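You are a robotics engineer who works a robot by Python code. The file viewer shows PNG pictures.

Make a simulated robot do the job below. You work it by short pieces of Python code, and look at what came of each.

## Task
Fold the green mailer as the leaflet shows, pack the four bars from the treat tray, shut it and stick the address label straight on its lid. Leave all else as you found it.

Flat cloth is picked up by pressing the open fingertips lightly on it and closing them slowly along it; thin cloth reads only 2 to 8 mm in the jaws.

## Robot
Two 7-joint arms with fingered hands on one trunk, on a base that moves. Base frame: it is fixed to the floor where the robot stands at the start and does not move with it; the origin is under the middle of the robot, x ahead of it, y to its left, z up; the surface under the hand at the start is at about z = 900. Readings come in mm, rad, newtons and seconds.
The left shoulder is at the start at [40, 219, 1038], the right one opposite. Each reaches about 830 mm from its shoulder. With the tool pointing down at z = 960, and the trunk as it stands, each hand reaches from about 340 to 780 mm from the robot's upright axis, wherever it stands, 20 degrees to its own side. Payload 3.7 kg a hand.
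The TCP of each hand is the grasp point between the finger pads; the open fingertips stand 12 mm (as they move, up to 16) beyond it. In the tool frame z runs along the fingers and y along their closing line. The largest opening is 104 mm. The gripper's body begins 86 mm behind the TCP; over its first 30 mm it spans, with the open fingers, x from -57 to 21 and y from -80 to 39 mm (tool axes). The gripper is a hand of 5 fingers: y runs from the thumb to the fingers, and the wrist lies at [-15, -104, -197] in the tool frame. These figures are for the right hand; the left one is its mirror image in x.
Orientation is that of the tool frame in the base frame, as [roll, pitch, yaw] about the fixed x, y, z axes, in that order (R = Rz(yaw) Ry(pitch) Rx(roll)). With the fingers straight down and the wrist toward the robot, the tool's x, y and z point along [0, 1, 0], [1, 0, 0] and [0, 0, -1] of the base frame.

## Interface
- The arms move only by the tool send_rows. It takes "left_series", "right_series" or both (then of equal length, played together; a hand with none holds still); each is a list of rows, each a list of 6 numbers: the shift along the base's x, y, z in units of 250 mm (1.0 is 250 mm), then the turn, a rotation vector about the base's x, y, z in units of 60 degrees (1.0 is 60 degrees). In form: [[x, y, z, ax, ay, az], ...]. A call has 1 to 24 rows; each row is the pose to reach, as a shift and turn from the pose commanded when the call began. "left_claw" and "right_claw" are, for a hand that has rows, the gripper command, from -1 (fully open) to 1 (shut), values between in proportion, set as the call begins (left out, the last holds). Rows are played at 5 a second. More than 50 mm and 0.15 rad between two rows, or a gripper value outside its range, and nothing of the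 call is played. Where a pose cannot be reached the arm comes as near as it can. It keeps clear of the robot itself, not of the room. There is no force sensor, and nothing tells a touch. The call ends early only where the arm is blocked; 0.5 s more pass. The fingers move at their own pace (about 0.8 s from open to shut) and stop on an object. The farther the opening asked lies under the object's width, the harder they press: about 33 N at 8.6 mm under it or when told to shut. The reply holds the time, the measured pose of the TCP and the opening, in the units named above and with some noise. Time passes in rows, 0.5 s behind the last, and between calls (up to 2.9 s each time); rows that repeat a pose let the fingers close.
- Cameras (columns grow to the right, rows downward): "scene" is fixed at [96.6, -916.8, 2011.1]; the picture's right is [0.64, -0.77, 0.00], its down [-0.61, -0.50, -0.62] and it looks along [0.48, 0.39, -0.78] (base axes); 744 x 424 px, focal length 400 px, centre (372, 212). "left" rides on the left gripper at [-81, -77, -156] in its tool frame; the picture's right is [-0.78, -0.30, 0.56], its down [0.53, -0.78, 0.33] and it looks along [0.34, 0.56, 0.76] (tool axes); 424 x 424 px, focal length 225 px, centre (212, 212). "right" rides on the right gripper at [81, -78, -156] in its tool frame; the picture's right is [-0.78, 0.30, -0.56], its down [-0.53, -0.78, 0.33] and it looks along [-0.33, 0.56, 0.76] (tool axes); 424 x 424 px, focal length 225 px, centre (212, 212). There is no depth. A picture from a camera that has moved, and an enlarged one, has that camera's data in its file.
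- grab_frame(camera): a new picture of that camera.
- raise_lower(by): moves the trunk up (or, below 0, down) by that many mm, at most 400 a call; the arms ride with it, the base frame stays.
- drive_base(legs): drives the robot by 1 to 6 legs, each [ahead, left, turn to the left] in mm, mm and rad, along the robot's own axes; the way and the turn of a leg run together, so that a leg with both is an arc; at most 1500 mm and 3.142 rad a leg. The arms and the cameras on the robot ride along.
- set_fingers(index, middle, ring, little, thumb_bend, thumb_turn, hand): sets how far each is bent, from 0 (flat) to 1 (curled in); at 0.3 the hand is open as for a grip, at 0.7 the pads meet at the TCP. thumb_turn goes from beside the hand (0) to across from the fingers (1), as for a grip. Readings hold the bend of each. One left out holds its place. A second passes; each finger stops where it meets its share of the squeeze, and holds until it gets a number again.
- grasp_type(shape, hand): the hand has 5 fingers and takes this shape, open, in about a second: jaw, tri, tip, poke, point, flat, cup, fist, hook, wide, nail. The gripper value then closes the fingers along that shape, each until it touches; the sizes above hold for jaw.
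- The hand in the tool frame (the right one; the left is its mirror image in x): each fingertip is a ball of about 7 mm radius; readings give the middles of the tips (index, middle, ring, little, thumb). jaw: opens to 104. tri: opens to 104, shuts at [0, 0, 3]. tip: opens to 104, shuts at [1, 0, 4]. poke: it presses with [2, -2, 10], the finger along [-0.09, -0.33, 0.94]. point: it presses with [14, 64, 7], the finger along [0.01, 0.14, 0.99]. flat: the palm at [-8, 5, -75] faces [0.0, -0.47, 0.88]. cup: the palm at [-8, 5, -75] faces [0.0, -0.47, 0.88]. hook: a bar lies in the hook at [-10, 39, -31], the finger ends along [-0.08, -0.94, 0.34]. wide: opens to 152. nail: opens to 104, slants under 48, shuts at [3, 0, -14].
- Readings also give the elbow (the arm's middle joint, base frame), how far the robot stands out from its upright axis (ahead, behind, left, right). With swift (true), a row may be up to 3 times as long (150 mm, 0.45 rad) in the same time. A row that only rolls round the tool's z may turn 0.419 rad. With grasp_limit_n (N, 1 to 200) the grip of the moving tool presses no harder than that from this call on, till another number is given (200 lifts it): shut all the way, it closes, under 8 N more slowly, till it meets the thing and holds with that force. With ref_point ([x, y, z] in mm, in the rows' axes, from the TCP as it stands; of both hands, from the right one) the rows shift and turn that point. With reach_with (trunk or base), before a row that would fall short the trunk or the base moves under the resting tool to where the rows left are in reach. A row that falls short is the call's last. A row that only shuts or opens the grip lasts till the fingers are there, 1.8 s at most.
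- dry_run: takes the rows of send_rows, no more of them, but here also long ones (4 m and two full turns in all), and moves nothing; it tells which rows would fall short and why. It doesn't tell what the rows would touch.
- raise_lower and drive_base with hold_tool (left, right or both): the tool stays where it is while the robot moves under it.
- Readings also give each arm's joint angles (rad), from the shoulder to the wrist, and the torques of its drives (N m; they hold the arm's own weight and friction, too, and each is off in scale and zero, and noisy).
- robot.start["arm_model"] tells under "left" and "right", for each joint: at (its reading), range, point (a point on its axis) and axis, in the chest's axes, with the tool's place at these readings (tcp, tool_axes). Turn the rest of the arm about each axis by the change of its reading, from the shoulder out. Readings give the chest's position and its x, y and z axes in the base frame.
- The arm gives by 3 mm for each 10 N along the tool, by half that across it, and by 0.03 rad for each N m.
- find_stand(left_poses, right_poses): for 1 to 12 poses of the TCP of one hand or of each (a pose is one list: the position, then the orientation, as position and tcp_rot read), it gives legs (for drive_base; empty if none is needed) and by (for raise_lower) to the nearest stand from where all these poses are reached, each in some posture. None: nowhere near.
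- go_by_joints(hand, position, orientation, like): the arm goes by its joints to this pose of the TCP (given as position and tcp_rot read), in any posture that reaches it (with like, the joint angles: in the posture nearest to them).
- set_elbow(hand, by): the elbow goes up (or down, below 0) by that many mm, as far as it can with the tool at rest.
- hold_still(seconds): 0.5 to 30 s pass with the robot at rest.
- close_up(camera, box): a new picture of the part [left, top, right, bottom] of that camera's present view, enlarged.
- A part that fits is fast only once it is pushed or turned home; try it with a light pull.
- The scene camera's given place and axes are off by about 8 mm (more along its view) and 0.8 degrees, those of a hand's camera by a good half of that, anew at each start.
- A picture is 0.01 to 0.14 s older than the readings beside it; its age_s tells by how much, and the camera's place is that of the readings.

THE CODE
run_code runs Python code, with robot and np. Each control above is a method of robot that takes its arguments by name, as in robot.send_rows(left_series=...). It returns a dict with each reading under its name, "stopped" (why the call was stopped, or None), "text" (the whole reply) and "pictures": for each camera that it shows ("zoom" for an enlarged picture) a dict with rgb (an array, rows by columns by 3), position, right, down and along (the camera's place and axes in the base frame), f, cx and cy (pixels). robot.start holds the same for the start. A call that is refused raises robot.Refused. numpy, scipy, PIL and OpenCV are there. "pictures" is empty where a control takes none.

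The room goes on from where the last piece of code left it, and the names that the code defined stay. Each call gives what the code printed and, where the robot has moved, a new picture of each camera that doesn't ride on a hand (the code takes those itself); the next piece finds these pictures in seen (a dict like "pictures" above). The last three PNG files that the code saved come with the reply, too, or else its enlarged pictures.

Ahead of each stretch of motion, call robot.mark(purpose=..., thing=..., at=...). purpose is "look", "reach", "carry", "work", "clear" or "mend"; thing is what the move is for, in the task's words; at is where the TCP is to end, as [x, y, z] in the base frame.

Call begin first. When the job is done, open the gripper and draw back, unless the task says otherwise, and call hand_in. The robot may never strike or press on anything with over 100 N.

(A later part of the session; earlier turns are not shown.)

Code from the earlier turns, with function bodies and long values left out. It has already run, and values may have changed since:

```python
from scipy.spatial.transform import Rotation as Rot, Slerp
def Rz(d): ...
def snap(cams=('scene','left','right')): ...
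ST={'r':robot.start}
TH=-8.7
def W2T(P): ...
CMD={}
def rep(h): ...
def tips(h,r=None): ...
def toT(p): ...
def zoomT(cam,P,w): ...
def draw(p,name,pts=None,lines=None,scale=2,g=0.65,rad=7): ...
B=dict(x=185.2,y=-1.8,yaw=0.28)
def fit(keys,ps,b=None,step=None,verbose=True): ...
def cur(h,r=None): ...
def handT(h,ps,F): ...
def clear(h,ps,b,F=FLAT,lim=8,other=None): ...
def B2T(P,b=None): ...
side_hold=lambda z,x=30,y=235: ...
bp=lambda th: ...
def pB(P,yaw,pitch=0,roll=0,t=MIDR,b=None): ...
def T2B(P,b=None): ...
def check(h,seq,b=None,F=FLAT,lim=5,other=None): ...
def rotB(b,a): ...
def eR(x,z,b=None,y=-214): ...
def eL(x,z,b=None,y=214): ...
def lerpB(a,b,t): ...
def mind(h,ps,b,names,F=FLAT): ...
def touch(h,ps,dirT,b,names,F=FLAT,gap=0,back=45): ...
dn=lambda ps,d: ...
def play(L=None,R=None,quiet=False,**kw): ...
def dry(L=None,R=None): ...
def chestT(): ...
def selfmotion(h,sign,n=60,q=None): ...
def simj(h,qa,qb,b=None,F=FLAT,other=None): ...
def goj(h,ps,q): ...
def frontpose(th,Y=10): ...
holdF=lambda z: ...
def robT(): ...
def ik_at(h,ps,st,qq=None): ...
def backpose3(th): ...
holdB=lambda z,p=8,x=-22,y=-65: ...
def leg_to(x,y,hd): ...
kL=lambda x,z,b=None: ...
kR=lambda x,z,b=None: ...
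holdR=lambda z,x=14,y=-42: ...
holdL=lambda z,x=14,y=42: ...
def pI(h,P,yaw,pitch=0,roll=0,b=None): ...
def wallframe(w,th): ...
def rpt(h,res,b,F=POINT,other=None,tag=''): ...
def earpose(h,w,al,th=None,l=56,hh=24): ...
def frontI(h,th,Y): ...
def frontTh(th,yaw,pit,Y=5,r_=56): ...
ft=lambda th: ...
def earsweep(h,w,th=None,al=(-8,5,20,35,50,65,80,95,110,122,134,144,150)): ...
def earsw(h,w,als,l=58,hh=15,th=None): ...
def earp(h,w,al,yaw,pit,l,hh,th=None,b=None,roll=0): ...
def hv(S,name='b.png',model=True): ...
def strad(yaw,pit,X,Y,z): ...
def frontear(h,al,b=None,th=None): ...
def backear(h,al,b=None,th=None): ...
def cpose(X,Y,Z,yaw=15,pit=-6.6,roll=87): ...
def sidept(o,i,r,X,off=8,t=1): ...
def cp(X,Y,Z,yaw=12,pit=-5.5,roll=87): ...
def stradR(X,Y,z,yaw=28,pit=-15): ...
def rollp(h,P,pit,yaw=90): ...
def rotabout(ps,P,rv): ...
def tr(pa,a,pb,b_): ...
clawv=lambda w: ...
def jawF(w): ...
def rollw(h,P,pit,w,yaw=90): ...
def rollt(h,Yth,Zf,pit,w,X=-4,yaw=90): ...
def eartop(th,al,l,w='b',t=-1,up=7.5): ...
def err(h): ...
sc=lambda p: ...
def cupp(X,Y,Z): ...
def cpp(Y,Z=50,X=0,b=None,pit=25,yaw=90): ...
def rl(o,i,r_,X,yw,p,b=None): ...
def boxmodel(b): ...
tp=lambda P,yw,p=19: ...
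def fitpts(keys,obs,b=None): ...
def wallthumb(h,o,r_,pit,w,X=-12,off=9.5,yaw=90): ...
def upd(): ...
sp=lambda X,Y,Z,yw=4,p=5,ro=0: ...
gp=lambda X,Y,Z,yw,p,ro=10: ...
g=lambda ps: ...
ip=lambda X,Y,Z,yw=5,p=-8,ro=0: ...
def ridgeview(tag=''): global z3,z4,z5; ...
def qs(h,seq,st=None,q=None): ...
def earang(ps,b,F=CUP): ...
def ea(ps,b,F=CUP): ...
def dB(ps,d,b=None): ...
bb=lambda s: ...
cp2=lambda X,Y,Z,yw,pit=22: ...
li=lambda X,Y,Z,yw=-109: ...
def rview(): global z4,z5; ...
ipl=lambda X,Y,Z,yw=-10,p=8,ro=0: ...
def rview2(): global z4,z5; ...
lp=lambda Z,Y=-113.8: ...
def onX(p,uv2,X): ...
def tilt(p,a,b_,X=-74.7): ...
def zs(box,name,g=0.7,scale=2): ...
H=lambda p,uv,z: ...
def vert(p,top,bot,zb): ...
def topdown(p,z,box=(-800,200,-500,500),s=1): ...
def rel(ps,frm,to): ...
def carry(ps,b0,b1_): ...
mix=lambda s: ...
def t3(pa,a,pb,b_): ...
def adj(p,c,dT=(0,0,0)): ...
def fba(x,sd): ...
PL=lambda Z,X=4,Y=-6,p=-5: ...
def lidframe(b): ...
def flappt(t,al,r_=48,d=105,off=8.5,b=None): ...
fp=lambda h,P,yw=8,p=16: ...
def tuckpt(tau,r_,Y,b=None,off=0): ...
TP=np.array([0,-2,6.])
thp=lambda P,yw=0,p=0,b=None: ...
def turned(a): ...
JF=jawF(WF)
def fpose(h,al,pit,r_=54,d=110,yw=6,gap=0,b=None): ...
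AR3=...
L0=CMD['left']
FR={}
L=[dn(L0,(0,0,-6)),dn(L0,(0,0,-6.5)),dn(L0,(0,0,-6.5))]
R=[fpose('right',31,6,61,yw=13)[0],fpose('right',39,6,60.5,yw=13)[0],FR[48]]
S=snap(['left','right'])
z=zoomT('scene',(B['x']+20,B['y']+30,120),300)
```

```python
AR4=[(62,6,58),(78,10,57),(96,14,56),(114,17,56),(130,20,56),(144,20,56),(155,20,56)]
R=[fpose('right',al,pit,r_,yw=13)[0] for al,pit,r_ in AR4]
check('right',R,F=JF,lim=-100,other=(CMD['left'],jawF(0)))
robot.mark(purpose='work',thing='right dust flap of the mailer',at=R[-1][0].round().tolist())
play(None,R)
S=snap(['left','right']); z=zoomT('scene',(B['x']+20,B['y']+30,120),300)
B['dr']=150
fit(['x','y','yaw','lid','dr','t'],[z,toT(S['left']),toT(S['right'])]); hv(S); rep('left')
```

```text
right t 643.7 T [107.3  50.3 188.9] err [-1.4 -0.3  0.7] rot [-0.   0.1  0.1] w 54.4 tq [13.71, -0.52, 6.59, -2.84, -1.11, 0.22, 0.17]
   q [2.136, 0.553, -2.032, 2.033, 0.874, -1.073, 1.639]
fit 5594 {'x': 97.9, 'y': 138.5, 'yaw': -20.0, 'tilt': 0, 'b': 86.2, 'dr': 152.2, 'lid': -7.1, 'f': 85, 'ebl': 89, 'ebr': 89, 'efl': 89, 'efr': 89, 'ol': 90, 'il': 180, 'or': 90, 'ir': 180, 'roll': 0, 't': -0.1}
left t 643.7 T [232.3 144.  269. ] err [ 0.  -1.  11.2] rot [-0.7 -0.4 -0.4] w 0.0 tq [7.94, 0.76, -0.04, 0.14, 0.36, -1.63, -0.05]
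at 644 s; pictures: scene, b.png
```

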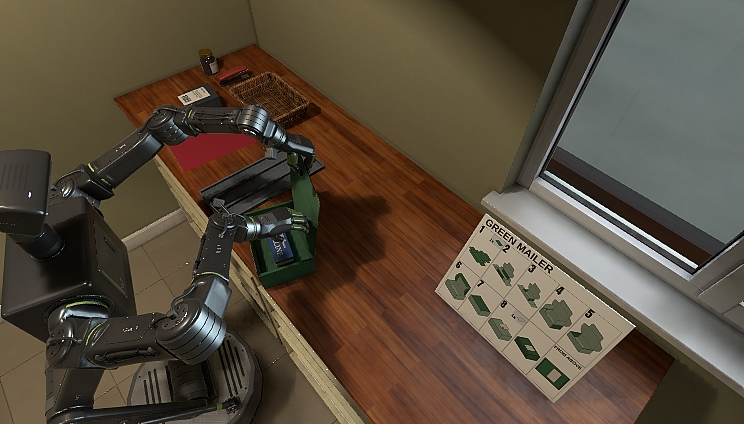

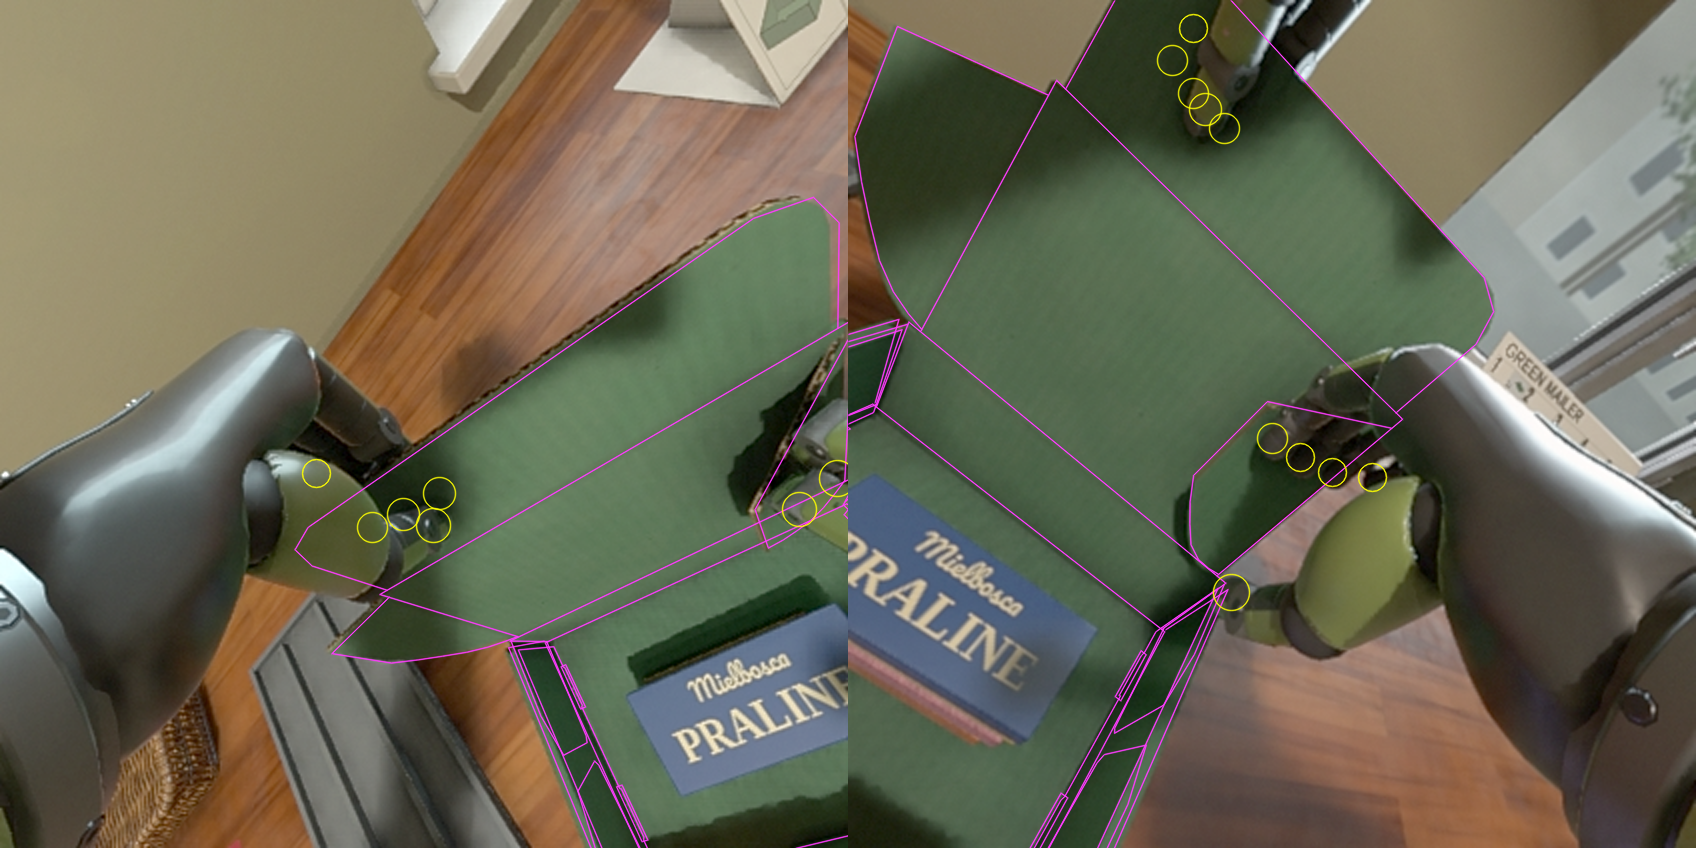

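```python
R1=[fpose('right',162,20,56,yw=13)[0]]*2
print(clear('right',R1[0],dict(B,dr=162),JF,lim=6,other=(CMD['left'],jawF(0))))
Bn=dict(B,x=116,y=130,yaw=-16,dr=95)
R2=[fpose('right',135,18,56,yw=13)[0],fpose('right',108,15,56,yw=13)[0],fpose('right',82,11,54,yw=13)[0]]
PRE_R=pB(tuckpt(0,36,-160,Bn),8,4,0,TP,Bn)
R3=[dB(fpose('right',70,9,52,yw=12,d=135)[0],(5,-5,0)),]
Lu=dn(CMD['left'],(0,0,14))
Ln=carry(Lu,B,Bn)
print(W2T(Ln[0]).round(), T2B(W2T(R3[0][0]),B).round(), T2B(W2T(PRE_R[0]),B).round())
c=CMD['left']
def mix(a,b,f): return (a[0]+(b[0]-a[0])*f,Rot.from_rotvec(Rot.from_matrix(b[1]@a[1].T).as_rotvec()*f).as_matrix()@a[1])
L=[c,c,c,c,dn(c,(0,0,7)),Lu,mix(Lu,Ln,.3),mix(Lu,Ln,.7),Ln]
R=R1+R2+R3+[mix(R3[0],PRE_R,f) for f in (.33,.66,1)]
for i,ps in enumerate(R[4:]):
    f=[0,0,.3,.7,1][i]; bb=dict(B,dr=90,**{k:B[k]+(Bn[k]-B[k])*f for k in ('x','y','yaw')})
    print(i,clear('right',ps,bb,JF,lim=12,other=(L[i+4],jawF(0))))
dry(L,R)
```

```text
{'dr': ('index', 0.2)}
[250. 146. 272.] [  36. -153.  222.] [ 152. -153.  273.]
0 {'dr': ('index', 8.2)}
1 {}
2 {}
3 {}
4 {'other': ('cam', 'cam', 17.5)}
every row is in reach
at 644 s; pictures: scene
```

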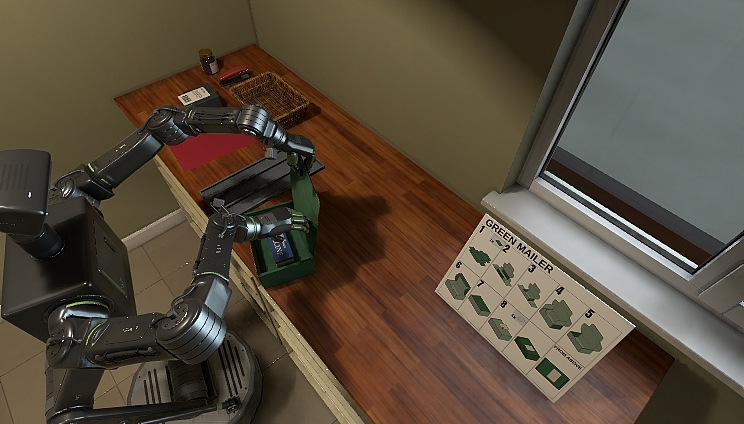

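```python
PRE_R=pB(tuckpt(0,36,-172,Bn),8,4,0,TP,Bn)
robot.mark(purpose='work',thing='right dust flap of the mailer',at=R1[0][0].round().tolist())
play(None,R1)
L=[c,c,dn(c,(0,0,7)),Lu,mix(Lu,Ln,.3),mix(Lu,Ln,.7),Ln]
R=R2+R3+[mix(R3[0],PRE_R,f) for f in (.33,.66,1)]
robot.mark(purpose='reach',thing='tuck of the mailer (right hand); left hand eases the mailer back from the edge',at=PRE_R[0].round().tolist())
play(L,R)
B.update(x=116,y=130,yaw=-16,dr=95)
S=snap(['left','right']); z=zoomT('scene',(B['x']+20,B['y']+30,120),300)
fit(['x','y','yaw','lid','dr','t'],[z,toT(S['left']),toT(S['right'])]); hv(S); draw(z,'a.png',lines=list(boxmodel(B).values()));
```

```text
right t 644.4 T [117.3  50.3 187. ] err [-0.4 -1.  -0. ] rot [0.1 0.1 0.1] w 54.6 tq [13.94, -0.87, 6.61, -3.15, -1.1, 0.03, 0.06]
   q [2.135, 0.539, -2.044, 1.995, 0.876, -1.04, 1.627]
left t 647.0 T [250.9 146.6 271.4] err [ 1.3  0.8 -0.4] rot [-0.  -0.1 -0.3] w 0.0 tq [19.4, 0.87, 5.84, -0.71, -0.65, 0.78, 0.14]
   q [1.895, 0.206, -1.489, 0.96, 1.339, -1.408, 0.726]
right t 647.0 T [187.2 -70.  273.1] err [ 1.6 -1.3  0.5] rot [0.1 0.1 0.3] w 55.0 tq [16.3, -1.12, 6.04, -2.84, -0.53, 0.74, -0.02]
   q [2.14, 0.518, -1.941, 1.253, 1.656, -1.056, 0.627]
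fit 3513 {'x': 121.6, 'y': 130.5, 'yaw': -16.1, 'tilt': 0, 'b': 86.2, 'dr': 84.0, 'lid': -6.9, 'f': 85, 'ebl': 89, 'ebr': 89, 'efl': 89, 'efr': 89, 'ol': 90, 'il': 180, 'or': 90, 'ir': 180, 'roll': 0, 't': 4.8}
at 647 s; pictures: scene, b.png, a.png
```

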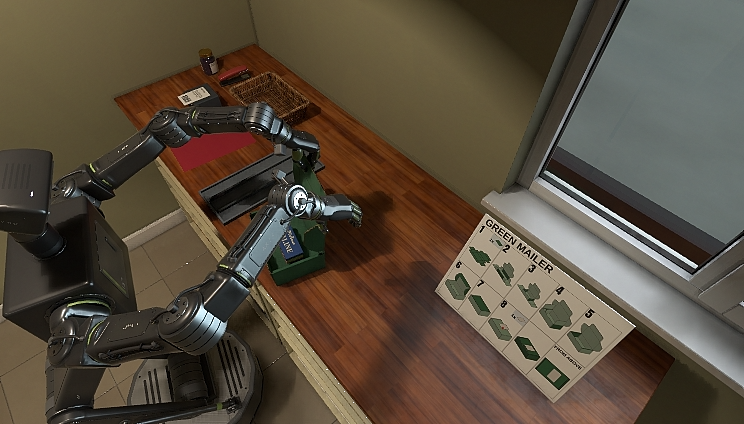

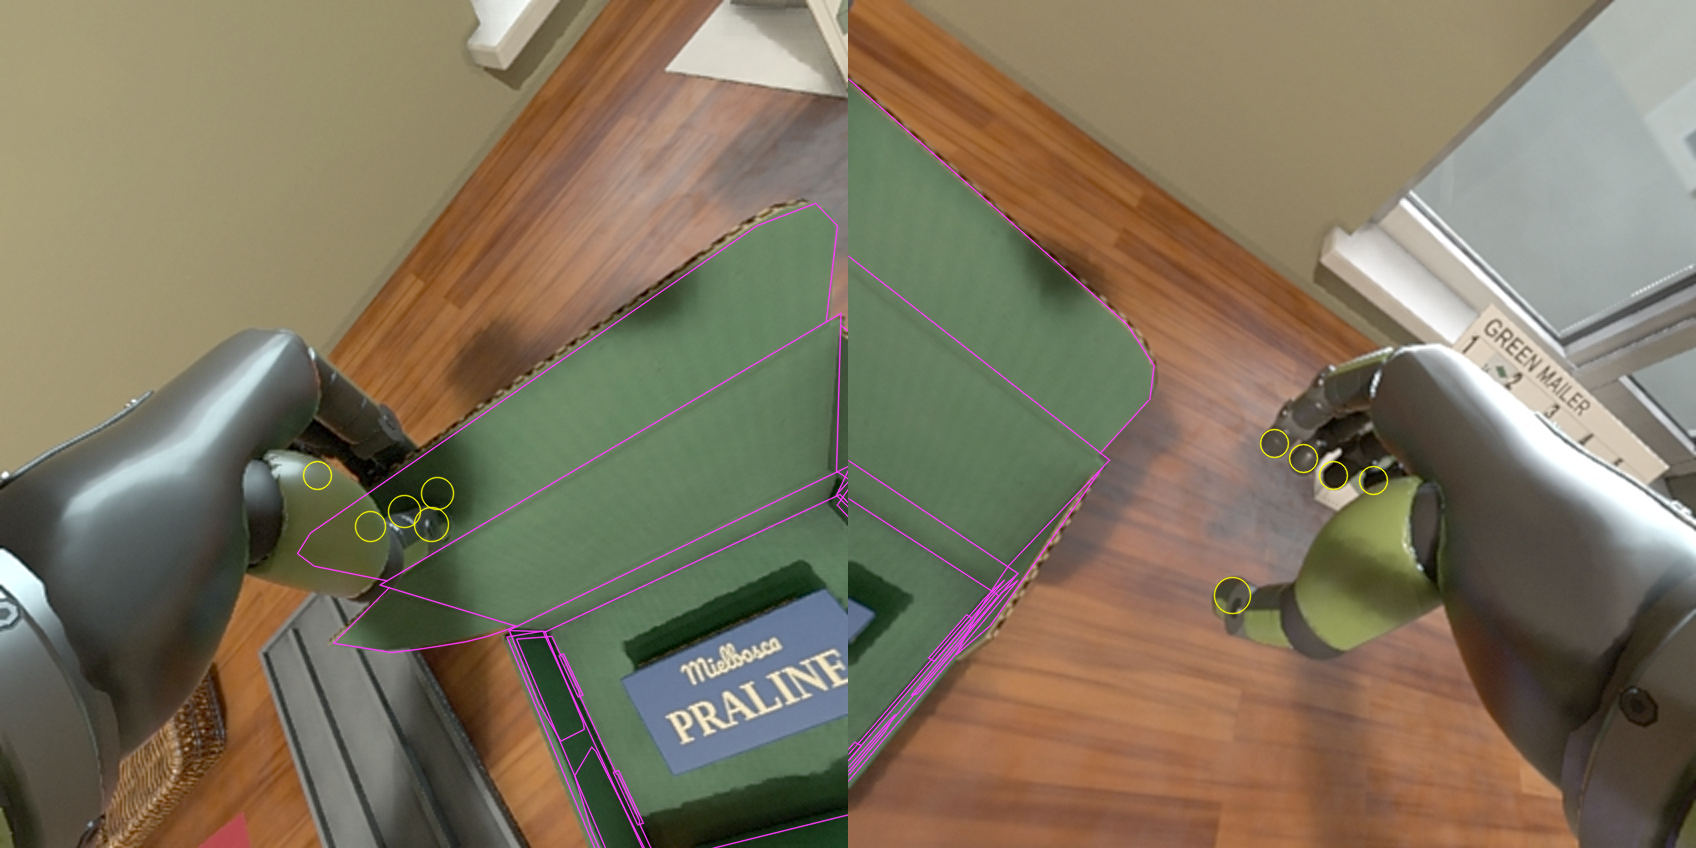

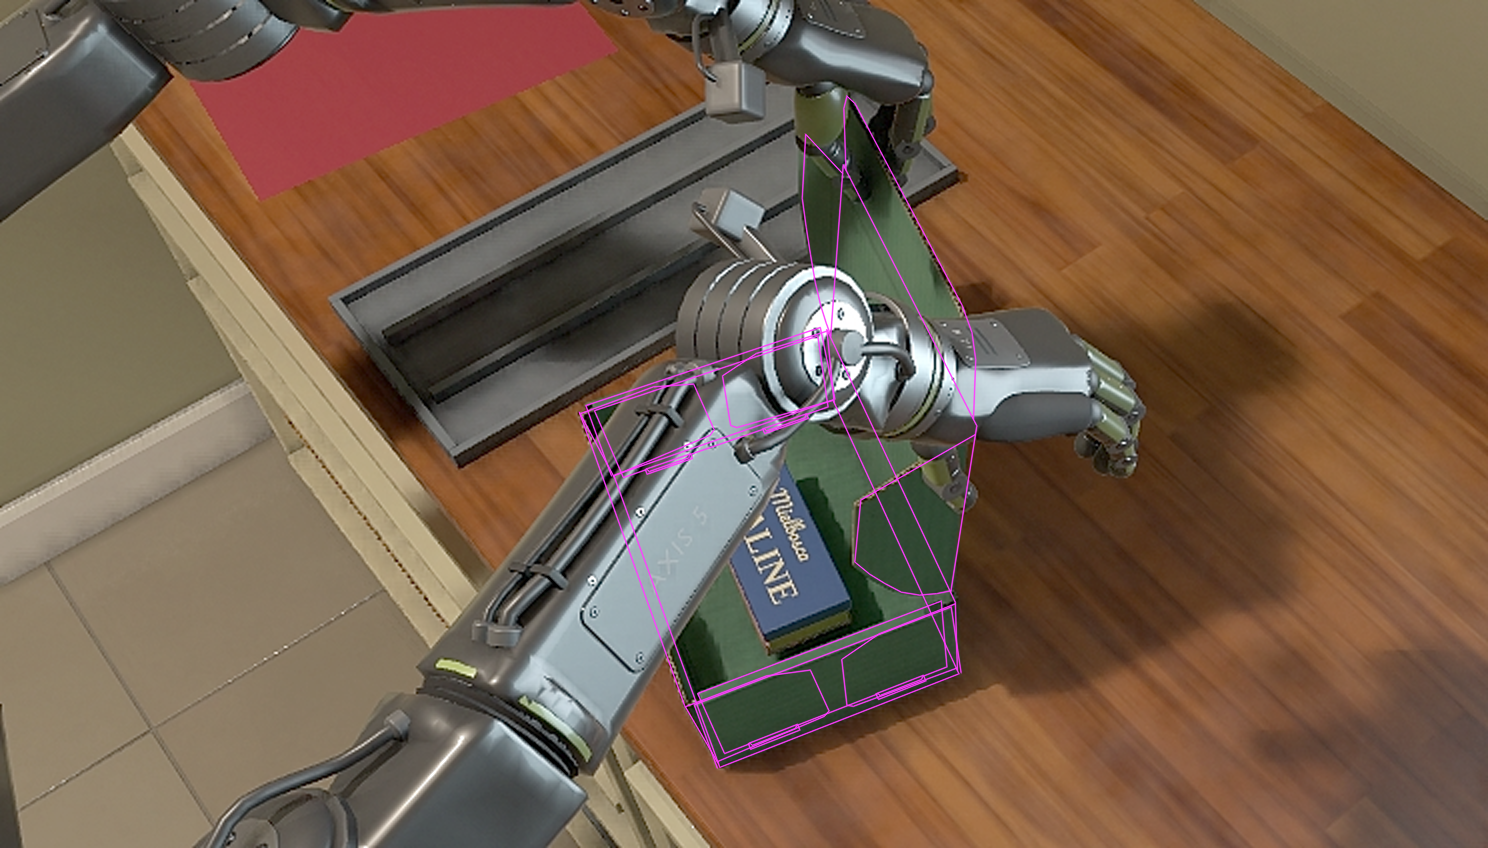

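```python
Bp=dict(B,t=-1,x=B['x']-1)
fp=lambda al,pit,r_=56,d=110:fpose('right',al,pit,r_,d=d,yw=13,b=Bp)
c=CMD['left']
L=[dB(c,(0,0,-2)),dB(c,(1.5,0,-5)),dB(c,(3,0,-9)),dB(c,(3.5,0,-12)),dB(c,(3.5,0,-13.5))]
AR5=[(80,11),(102,15),(124,18),(144,21),(160,23),(171,24),(179,24)]
R5=[]
for al,pit in AR5:
    ps,w,s=fp(al,pit); R5.append(ps)
    print(al,T2B(W2T(ps[0]),B).round(),w,s,clear('right',ps,dict(Bp,dr=min(al,178)),JF,lim=8,other=(L[-1],jawF(0))))
Ra=dB(fp(66,9,54,128)[0],(0,-3,0))
R=[mix(CMD['right'],Ra,f) for f in (.33,.66,1)]+R5
for ps in R[:3]: print(T2B(W2T(ps[0]),B).round(),clear('right',ps,Bp,JF,lim=15,other=(L[-1],jawF(0))))
dry(L,R)
```

```text
80 [  19. -146.  198.] dr:index -1.9 {'dr': ('index', 0.2)}
102 [  16. -122.  196.] dr:index 0.3 {'dr': ('index', 0.2)}
124 [  21. -102.  193.] dr:index 0.3 {'dr': ('index', 0.2)}
144 [ 33. -86. 189.] dr:index 0.3 {'dr': ('index', 0.2)}
160 [ 46. -76. 186.] dr:index 0.3 {'dr': ('index', 0.2)}
171 [ 54. -72. 184.] dr:middle -1.8 {'lid': ('ring', 4.6), 'dr': ('middle', 0.2)}
179 [ 57. -70. 183.] dr:ring -5.6 {'lid': ('ring', 0.6), 'dr': ('ring', -0.2)}
[  88. -169.  254.] {}
[  59. -164.  235.] {}
[  29. -159.  215.] {}
every row is in reach
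at 647 s; pictures: scene
```

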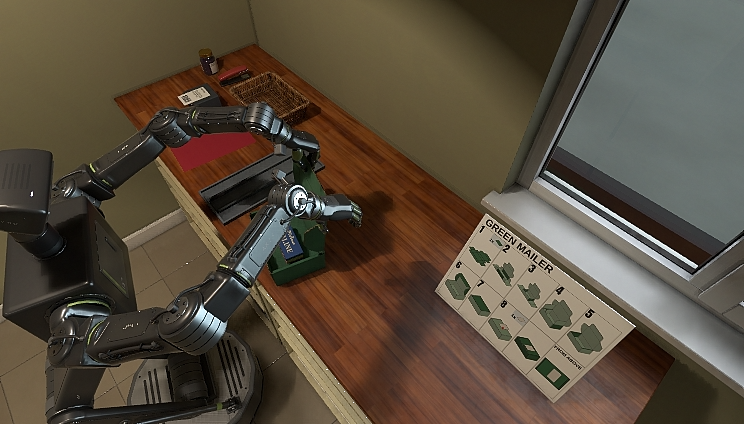

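```python
AR5=[(80,11,12),(102,15,10),(124,18,7),(144,21,4),(160,22,1),(171,22,-1),(179,22,-2)]
R5=[]
for al,pit,yw in AR5:
    ps,w,s=fpose('right',al,pit,56,110,yw=yw,b=Bp); R5.append(ps)
    print(al,T2B(W2T(ps[0]),B).round(),w,s,clear('right',ps,dict(Bp,dr=min(al,178)),JF,lim=8,other=(L[-1],jawF(0))))
R=[mix(CMD['right'],Ra,f) for f in (.33,.66,1)]+R5
dry(L,R)
```

```text
80 [  19. -146.  198.] dr:index -2.0 {'dr': ('index', 0.2)}
102 [  15. -121.  196.] dr:index 0.2 {'dr': ('index', 0.2)}
124 [ 20. -98. 193.] dr:index 0.3 {'dr': ('index', 0.2)}
144 [ 31. -80. 189.] dr:index 0.3 {'dr': ('index', 0.2)}
160 [ 44. -69. 186.] dr:index 0.3 {'dr': ('index', 0.2)}
171 [ 53. -64. 184.] dr:index 0.3 {'dr': ('index', 0.2)}
179 [ 60. -62. 183.] dr:middleT 0.2 {'lid': ('middleT', 0.9), 'dr': ('index', -0.6)}
every row is in reach
at 647 s; pictures: scene
```

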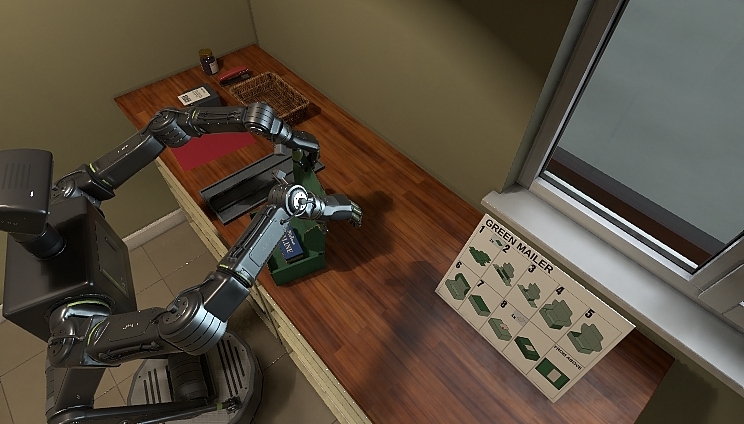

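```python
robot.mark(purpose='work',thing='right dust flap of the mailer (crease it flat)',at=R[-1][0].round().tolist())
play(L,R)
B.update(dr=174,t=-1)
S=snap(['left','right']); z=zoomT('scene',(B['x']+20,B['y']+30,120),300)
fit(['x','y','yaw','lid','dr','t'],[z,toT(S['left']),toT(S['right'])]); hv(S); print(T2B(tips('right'),B).round(1)); print(flappt(-1,180,56,110,0))
```

```text
left t 649.5 T [255.3 144.7 268.9] err [ 2.3 -0.2 10.6] rot [-0.4 -1.  -0.3] w 0.0 tq [6.72, -0.68, 0.53, 1.41, 1.37, -1.69, 0.14]
   q [1.906, 0.195, -1.527, 0.929, 1.363, -1.37, 0.714]
right t 649.5 T [162.5  52.7 184. ] err [-0.1 -1.8  1.1] rot [ 0.2 -0.4 -0.2] w 53.9 tq [14.55, -0.17, 5.3, -3.08, -1.26, 0.1, 0.11]
   q [2.084, 0.365, -2.042, 1.799, 0.883, -1.173, 1.751]
fit 9147 {'x': 124.5, 'y': 131.0, 'yaw': -15.9, 'tilt': 0, 'b': 86.2, 'dr': 171.6, 'lid': -6.3, 'f': 85, 'ebl': 89, 'ebr': 89, 'efl': 89, 'efr': 89, 'ol': 90, 'il': 180, 'or': 90, 'ir': 180, 'roll': 0, 't': 0.7}
[[  91.   -60.4  192.3]
 [  88.2  -77.2  193.3]
 [  89.5  -94.4  196.1]
 [  86.3 -108.6  209. ]
 [  25.6  -63.4  166.9]]
[103.46 -56.5  187.92]
at 649 s; pictures: scene, b.png
```

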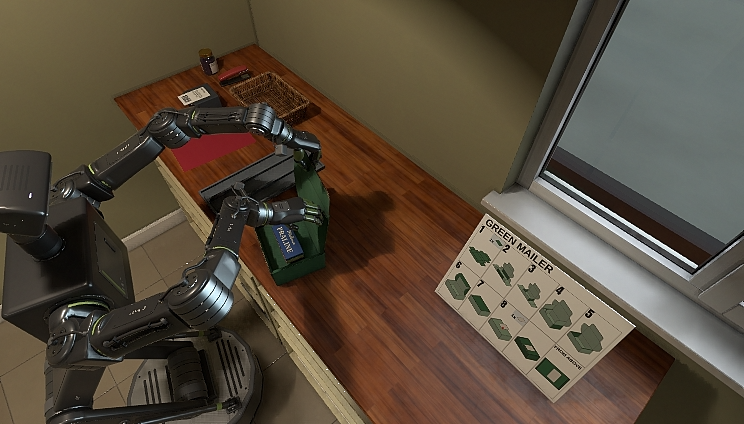

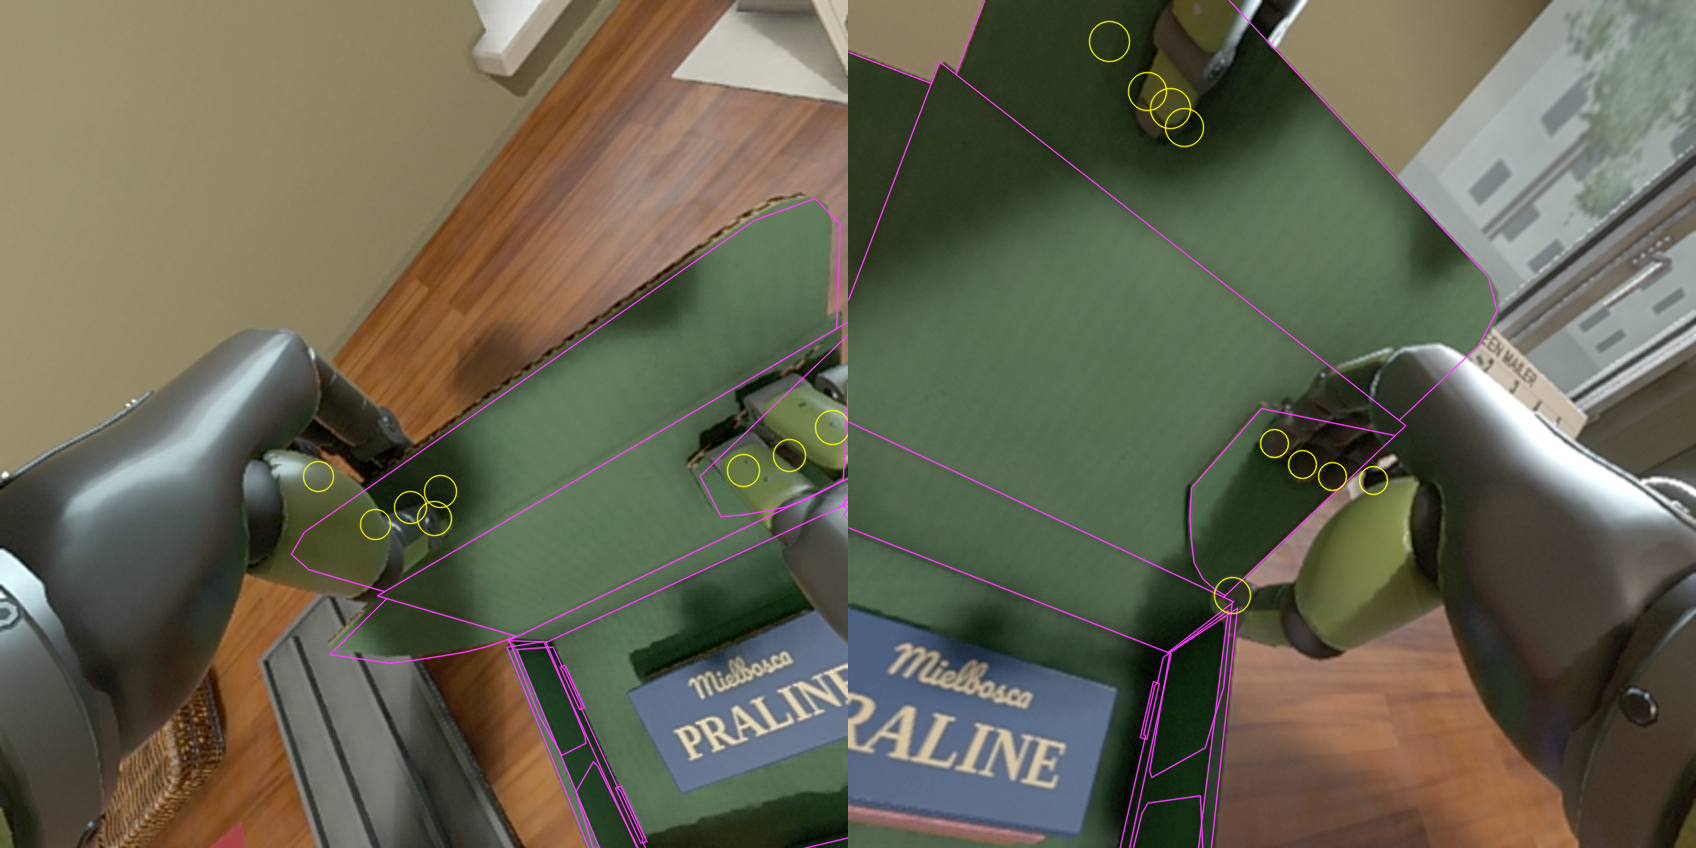

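```python
B['lid']=-6.9
play(None,[dB(CMD['right'],(3,0,0))],quiet=True)
c=CMD['left']
Bp=dict(B)
R=[fpose('right',al,pit,56,110,yw=yw,b=Bp)[0] for al,pit,yw in [(150,20,2),(122,17,5),(96,14,8)]]
Ra=dB(fpose('right',74,10,54,128,yw=9)[0],(0,-2,0))
PRE_R=pB(tuckpt(0,36,-172),7,2,0,TP)
R+=[Ra]+[mix(Ra,PRE_R,f) for f in (.33,.66,1)]
L=[c,c,c,dB(c,(0,0,4)),dB(c,(0,0,8)),dB(c,(0,0,11))]
robot.mark(purpose='reach',thing='tuck of the mailer',at=PRE_R[0].round().tolist())
play(L,R)
B.update(dr=92)
S=snap(['left','right']); z=zoomT('scene',(B['x']+20,B['y']+30,120),300)
fit(['x','y','yaw','lid','dr','t'],[z,toT(S['left']),toT(S['right'])]); hv(S); draw(z,'a.png',lines=list(boxmodel(B).values()));
```

```text
left t 652.2 T [254.  147.2 270.1] err [1.  2.3 0.8] rot [-0.1 -0.2 -0.1] w 0.0 tq [16.35, -0.01, 4.2, -0.3, 0.03, 0.55, 0.22]
   q [1.909, 0.199, -1.524, 0.939, 1.368, -1.388, 0.719]
right t 652.2 T [196.  -67.8 273.4] err [ 1.9 -0.4  0.7] rot [-0.  -0.1 -0.1] w 54.8 tq [17.42, -0.74, 5.4, -2.71, -0.52, 0.78, 0.16]
   q [2.121, 0.466, -1.93, 1.162, 1.684, -1.096, 0.597]
fit 4097 {'x': 124.6, 'y': 129.3, 'yaw': -15.3, 'tilt': 0, 'b': 86.2, 'dr': 96.3, 'lid': -5.6, 'f': 85, 'ebl': 89, 'ebr': 89, 'efl': 89, 'efr': 89, 'ol': 90, 'il': 180, 'or': 90, 'ir': 180, 'roll': 0, 't': 0.5}
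at 652 s; pictures: scene, b.png, a.png
```

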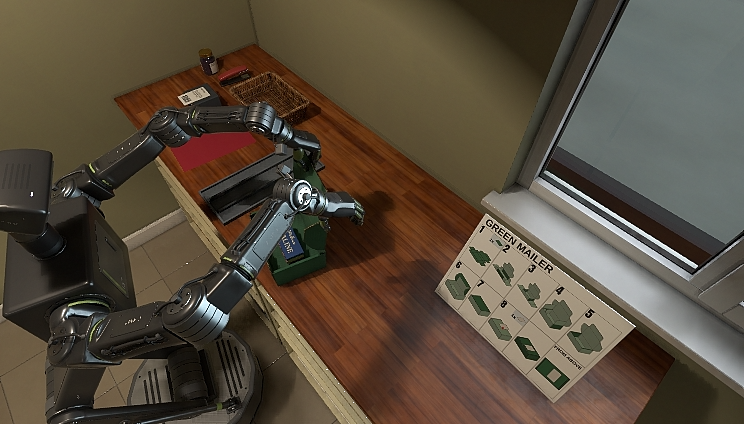

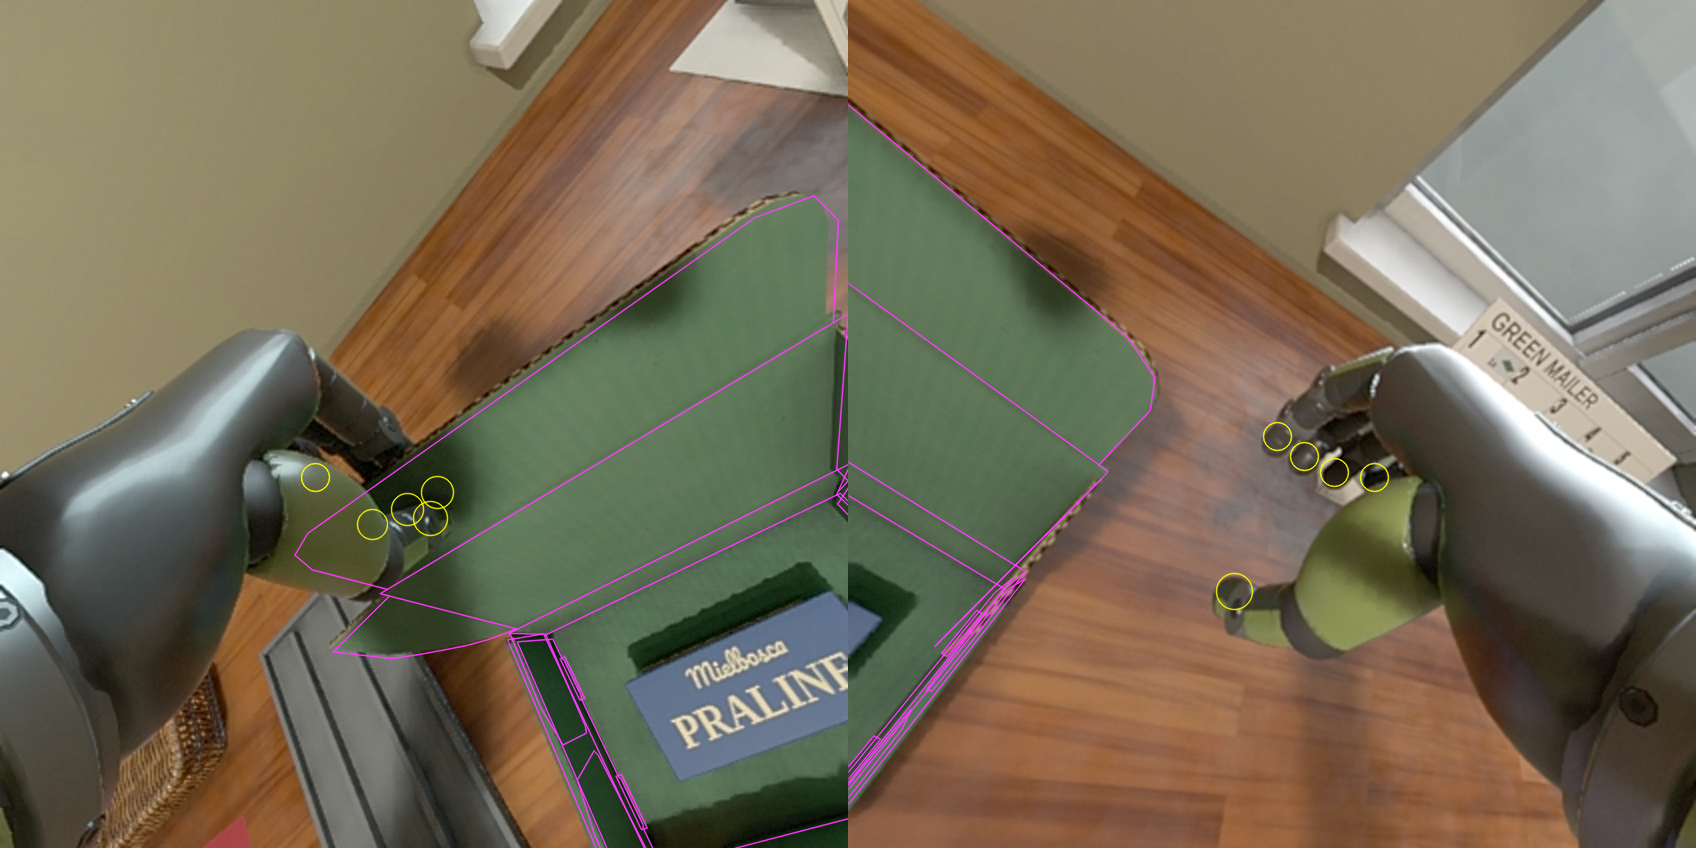

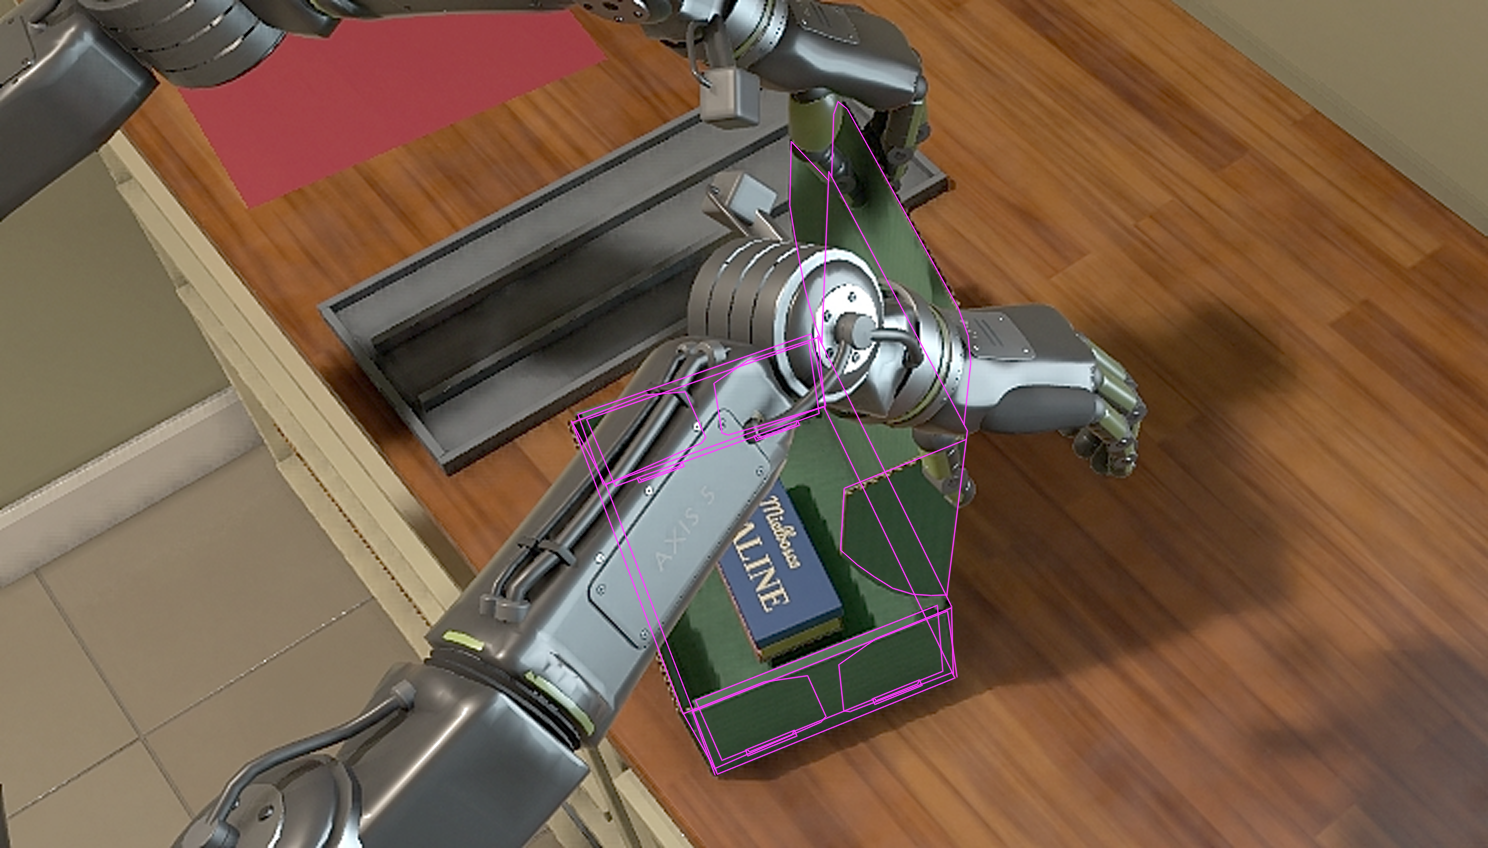

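```python
zr=zoomT('right',B2T(flappt(-1,90,40,110,0),B),150)
ln=[]
for al in (85,90,95,100): ln.append(np.array([B2T(flappt(-1,al,r_,d,0),B) for r_,d in [(0,147),(68.5,122),(68.5,66)]]))
draw(zr,'a.png',lines=ln+[boxmodel(B)['lid']],scale=2,g=0.6); print(zr['rgb'].shape)
draw(zr,'b.png',scale=2,g=0.6);
```

```text
(424, 424, 3)
at 652 s; pictures: a.png, b.png
```

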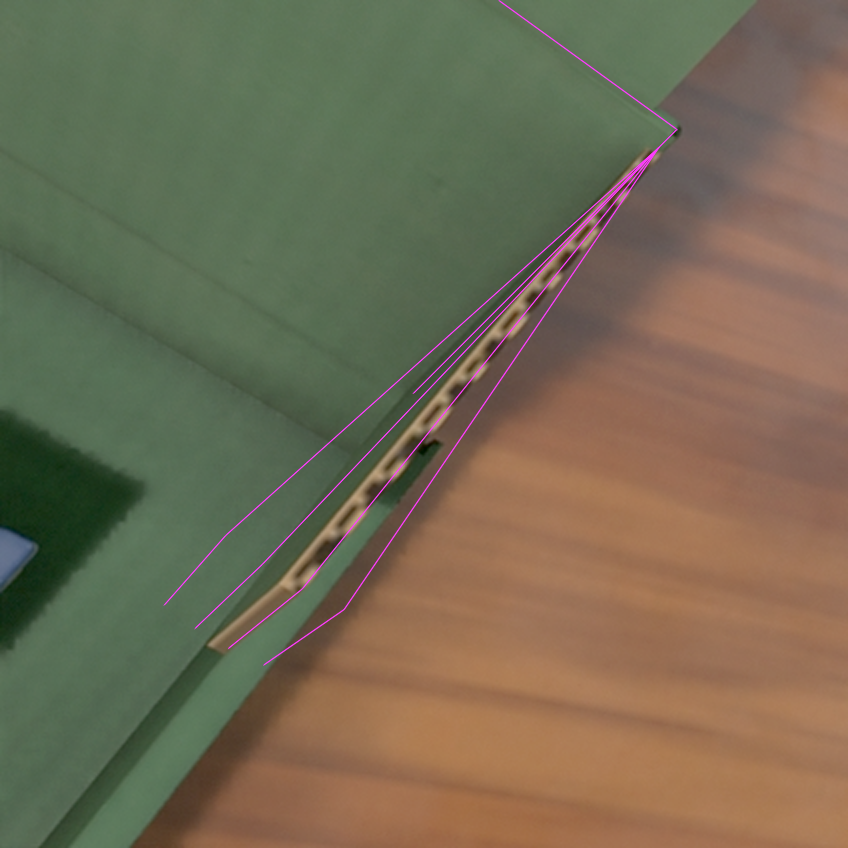

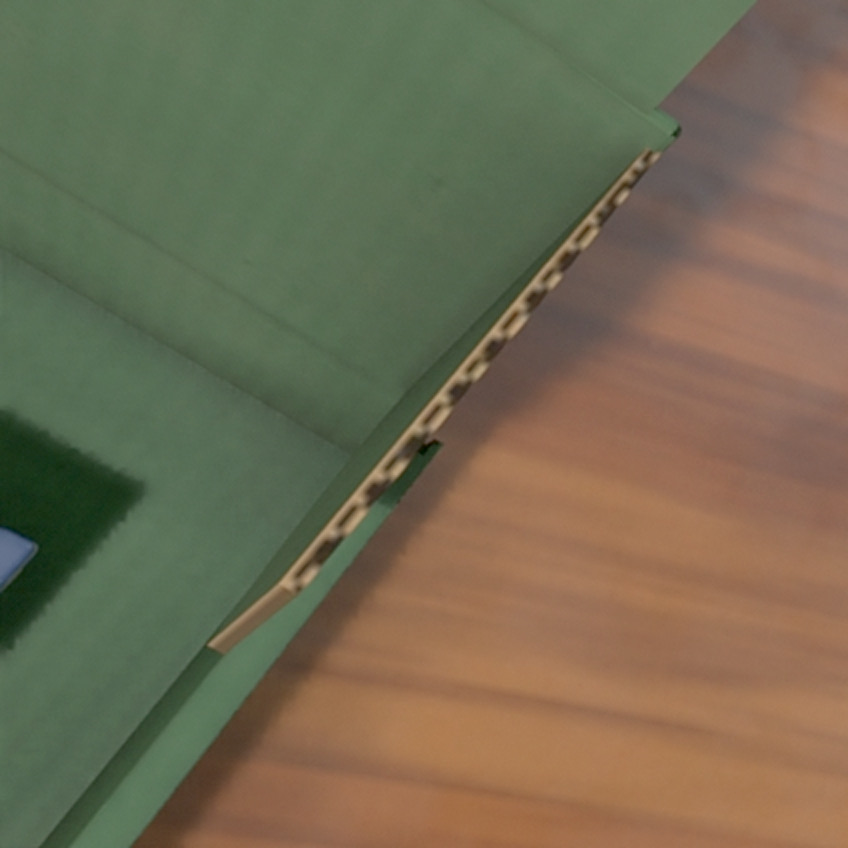

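```python
B['dr']=91; B['lid']=-6.0
print(T2B(W2T(cur('left')[0]),B).round(1), tuckpt(0,36,0).round(1))
GR=pB(tuckpt(0,37,-48),4,-2,0,TP); print(T2B(W2T(GR[0]),B).round(1))
c=CMD['left']
L1=pB(tuckpt(0,37,130),-6,0,0,TP); L2=pB(tuckpt(0,33,180)+[-8,0,0],-10,2,0,TP)
Lf0=fpose('left',0,5,62,110,yw=13,gap=3)[0]
La=[c,mix(c,L1,.5),L1,L2]; Lb=[mix(L2,Lf0,f) for f in (.4,.75,1)]
r0=CMD['right']
Ra=[r0,mix(r0,GR,.28),mix(r0,GR,.62),GR]
for l,r_ in zip(La+Lb,Ra+[GR]*3):
    print(T2B(W2T(l[0]),B).round(),clear('left',l,B,JF,lim=10,other=(r_,JF)),T2B(W2T(r_[0]),B).round(),clear('right',r_,B,JF,lim=10))
ALf=[(12,5,62,13),(24,6,62,13),(36,6,61,13),(48,6,60,13),(62,7,58,13),(80,11,57,12),(102,15,56,10),(124,18,56,7),(144,21,56,4),(160,22,56,1),(171,22,56,-1),(179,22,56,-2)]
LF=[]
for al,pit,r_,yw in ALf:
    ps,w,s=fpose('left',al,pit,r_,110,yw=yw); LF.append(ps)
    print(al,w,s,clear('left',ps,dict(B,dl=min(al,178)),JF,lim=6,other=(GR,jawF(0))))
dry(La+Lb+LF,Ra)
```

```text
[-388.1  267.5 -629.9] [116.6   0.  267.2]
[118.9 -47.8 274.1]
[120.  49. 269.] {'other': ('cam', 'cam', 18.4)} [ 119. -171.  273.] {}
[119.  89. 272.] {'other': ('cam', 'cam', 23.8)} [ 119. -137.  273.] {}
[119. 130. 274.] {'other': ('cam', 'cam', 23.7)} [119. -95. 274.] {}
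[110. 180. 270.] {} [119. -48. 274.] {}
[100. 183. 238.] {} [119. -48. 274.] {}
[ 92. 186. 209.] {} [119. -48. 274.] {}
[ 86. 188. 189.] {'dl': ('index', 3.2)} [119. -48. 274.] {}
12 dl:index -4.3 {'dl': ('index', 0.3)}
24 dl:index -4.4 {'dl': ('index', 0.3)}
36 dl:index -4.1 {'dl': ('index', 0.3)}
48 dl:index -3.7 {'dl': ('index', 0.3)}
62 dl:index -3.1 {'dl': ('index', 0.2)}
80 dl:index -1.8 {'dl': ('index', 0.2)}
102 dl:index 0.2 {'dl': ('index', 0.2)}
124 dl:index 0.3 {'dl': ('index', 0.2)}
144 dl:index 0.3 {'dl': ('index', 0.2)}
160 dl:index 0.3 {'dl': ('index', 0.2)}
171 dl:index 0.3 {'dl': ('index', 0.2)}
179 dl:middle 0.2 {'lid': ('middle', 0.9), 'dl': ('index', -0.6)}
every row is in reach
at 652 s; pictures: scene
```

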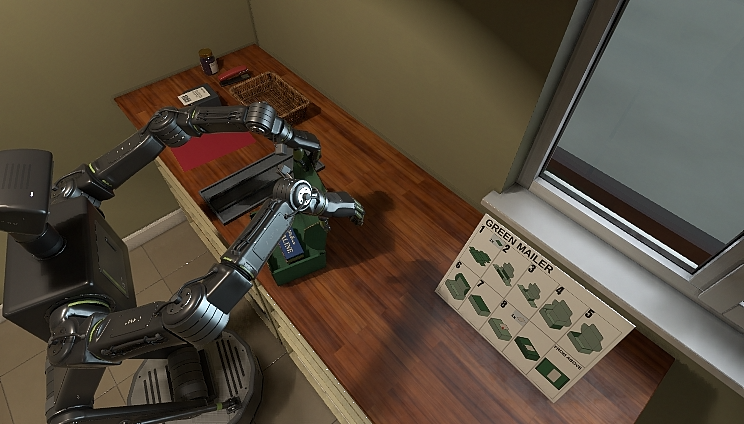

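```python
GR=pB(tuckpt(0,35,-48),4,-2,0,TP)
L2=pB(tuckpt(0,33,176)+[-8,0,0],-10,2,0,TP)
La=[c,mix(c,L1,.5),L1,L2]; Lb=[mix(L2,Lf0,f) for f in (.4,.75,1)]
Ra=[r0,mix(r0,GR,.28),mix(r0,GR,.62),GR]
robot.mark(purpose='reach',thing='left dust flap (left hand), tuck (right hand)',at=Lf0[0].round().tolist())
play(La,Ra,left_claw=clawv(55),quiet=True)
if ST['ok']:
    play(Lb+[Lf0],[GR]*4,right_claw=1)
S=snap(['left','right']); z=zoomT('scene',(B['x']+20,B['y']+30,120),300)
fit(['x','y','yaw','lid','dl','t'],[z,toT(S['left']),toT(S['right'])]); hv(S); print(T2B(tips('right'),B).round(1)); print(T2B(tips('left'),B).round(1))
```

```text
left t 657.3 T [257.3 287.6 188.3] err [-0.1 -0.3 -0.8] rot [ 0.1  0.3 -0.1] w 54.6 tq [15.08, -0.93, 7.12, -0.13, -0.37, 0.61, 0.19]
   q [1.714, 0.759, -1.477, 1.506, 1.285, -1.14, 0.572]
right t 657.3 T [224.2  51.6 273. ] err [-2.2 -0.3  0.9] rot [-0.1  0.2  0.4] w 0.0 tq [17.82, 1.44, 4.42, -3.63, -0.53, 0.51, 0.0]
   q [2.087, 0.124, -1.925, 0.906, 1.759, -1.199, 0.702]
fit 3996 {'x': 125.3, 'y': 130.0, 'yaw': -15.5, 'tilt': 0, 'b': 86.2, 'dr': 91, 'lid': -4.5, 'f': 85, 'ebl': 89, 'ebr': 89, 'efl': 89, 'efr': 89, 'ol': 90, 'il': 180, 'or': 90, 'ir': 180, 'roll': 0, 't': 1.9, 'dl': -5.6}
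[[123.  -42.6 268.2]
 [121.  -59.9 268.1]
 [125.8 -76.  272.9]
 [129.  -90.2 285.1]
 [103.  -49.8 269.3]]
[[117.8 173.3 187.2]
 [120.5 189.7 186.2]
 [125.1 206.  192. ]
 [129.6 221.2 203.1]
 [ 51.3 195.2 182.8]]
at 657 s; pictures: scene, b.png
```

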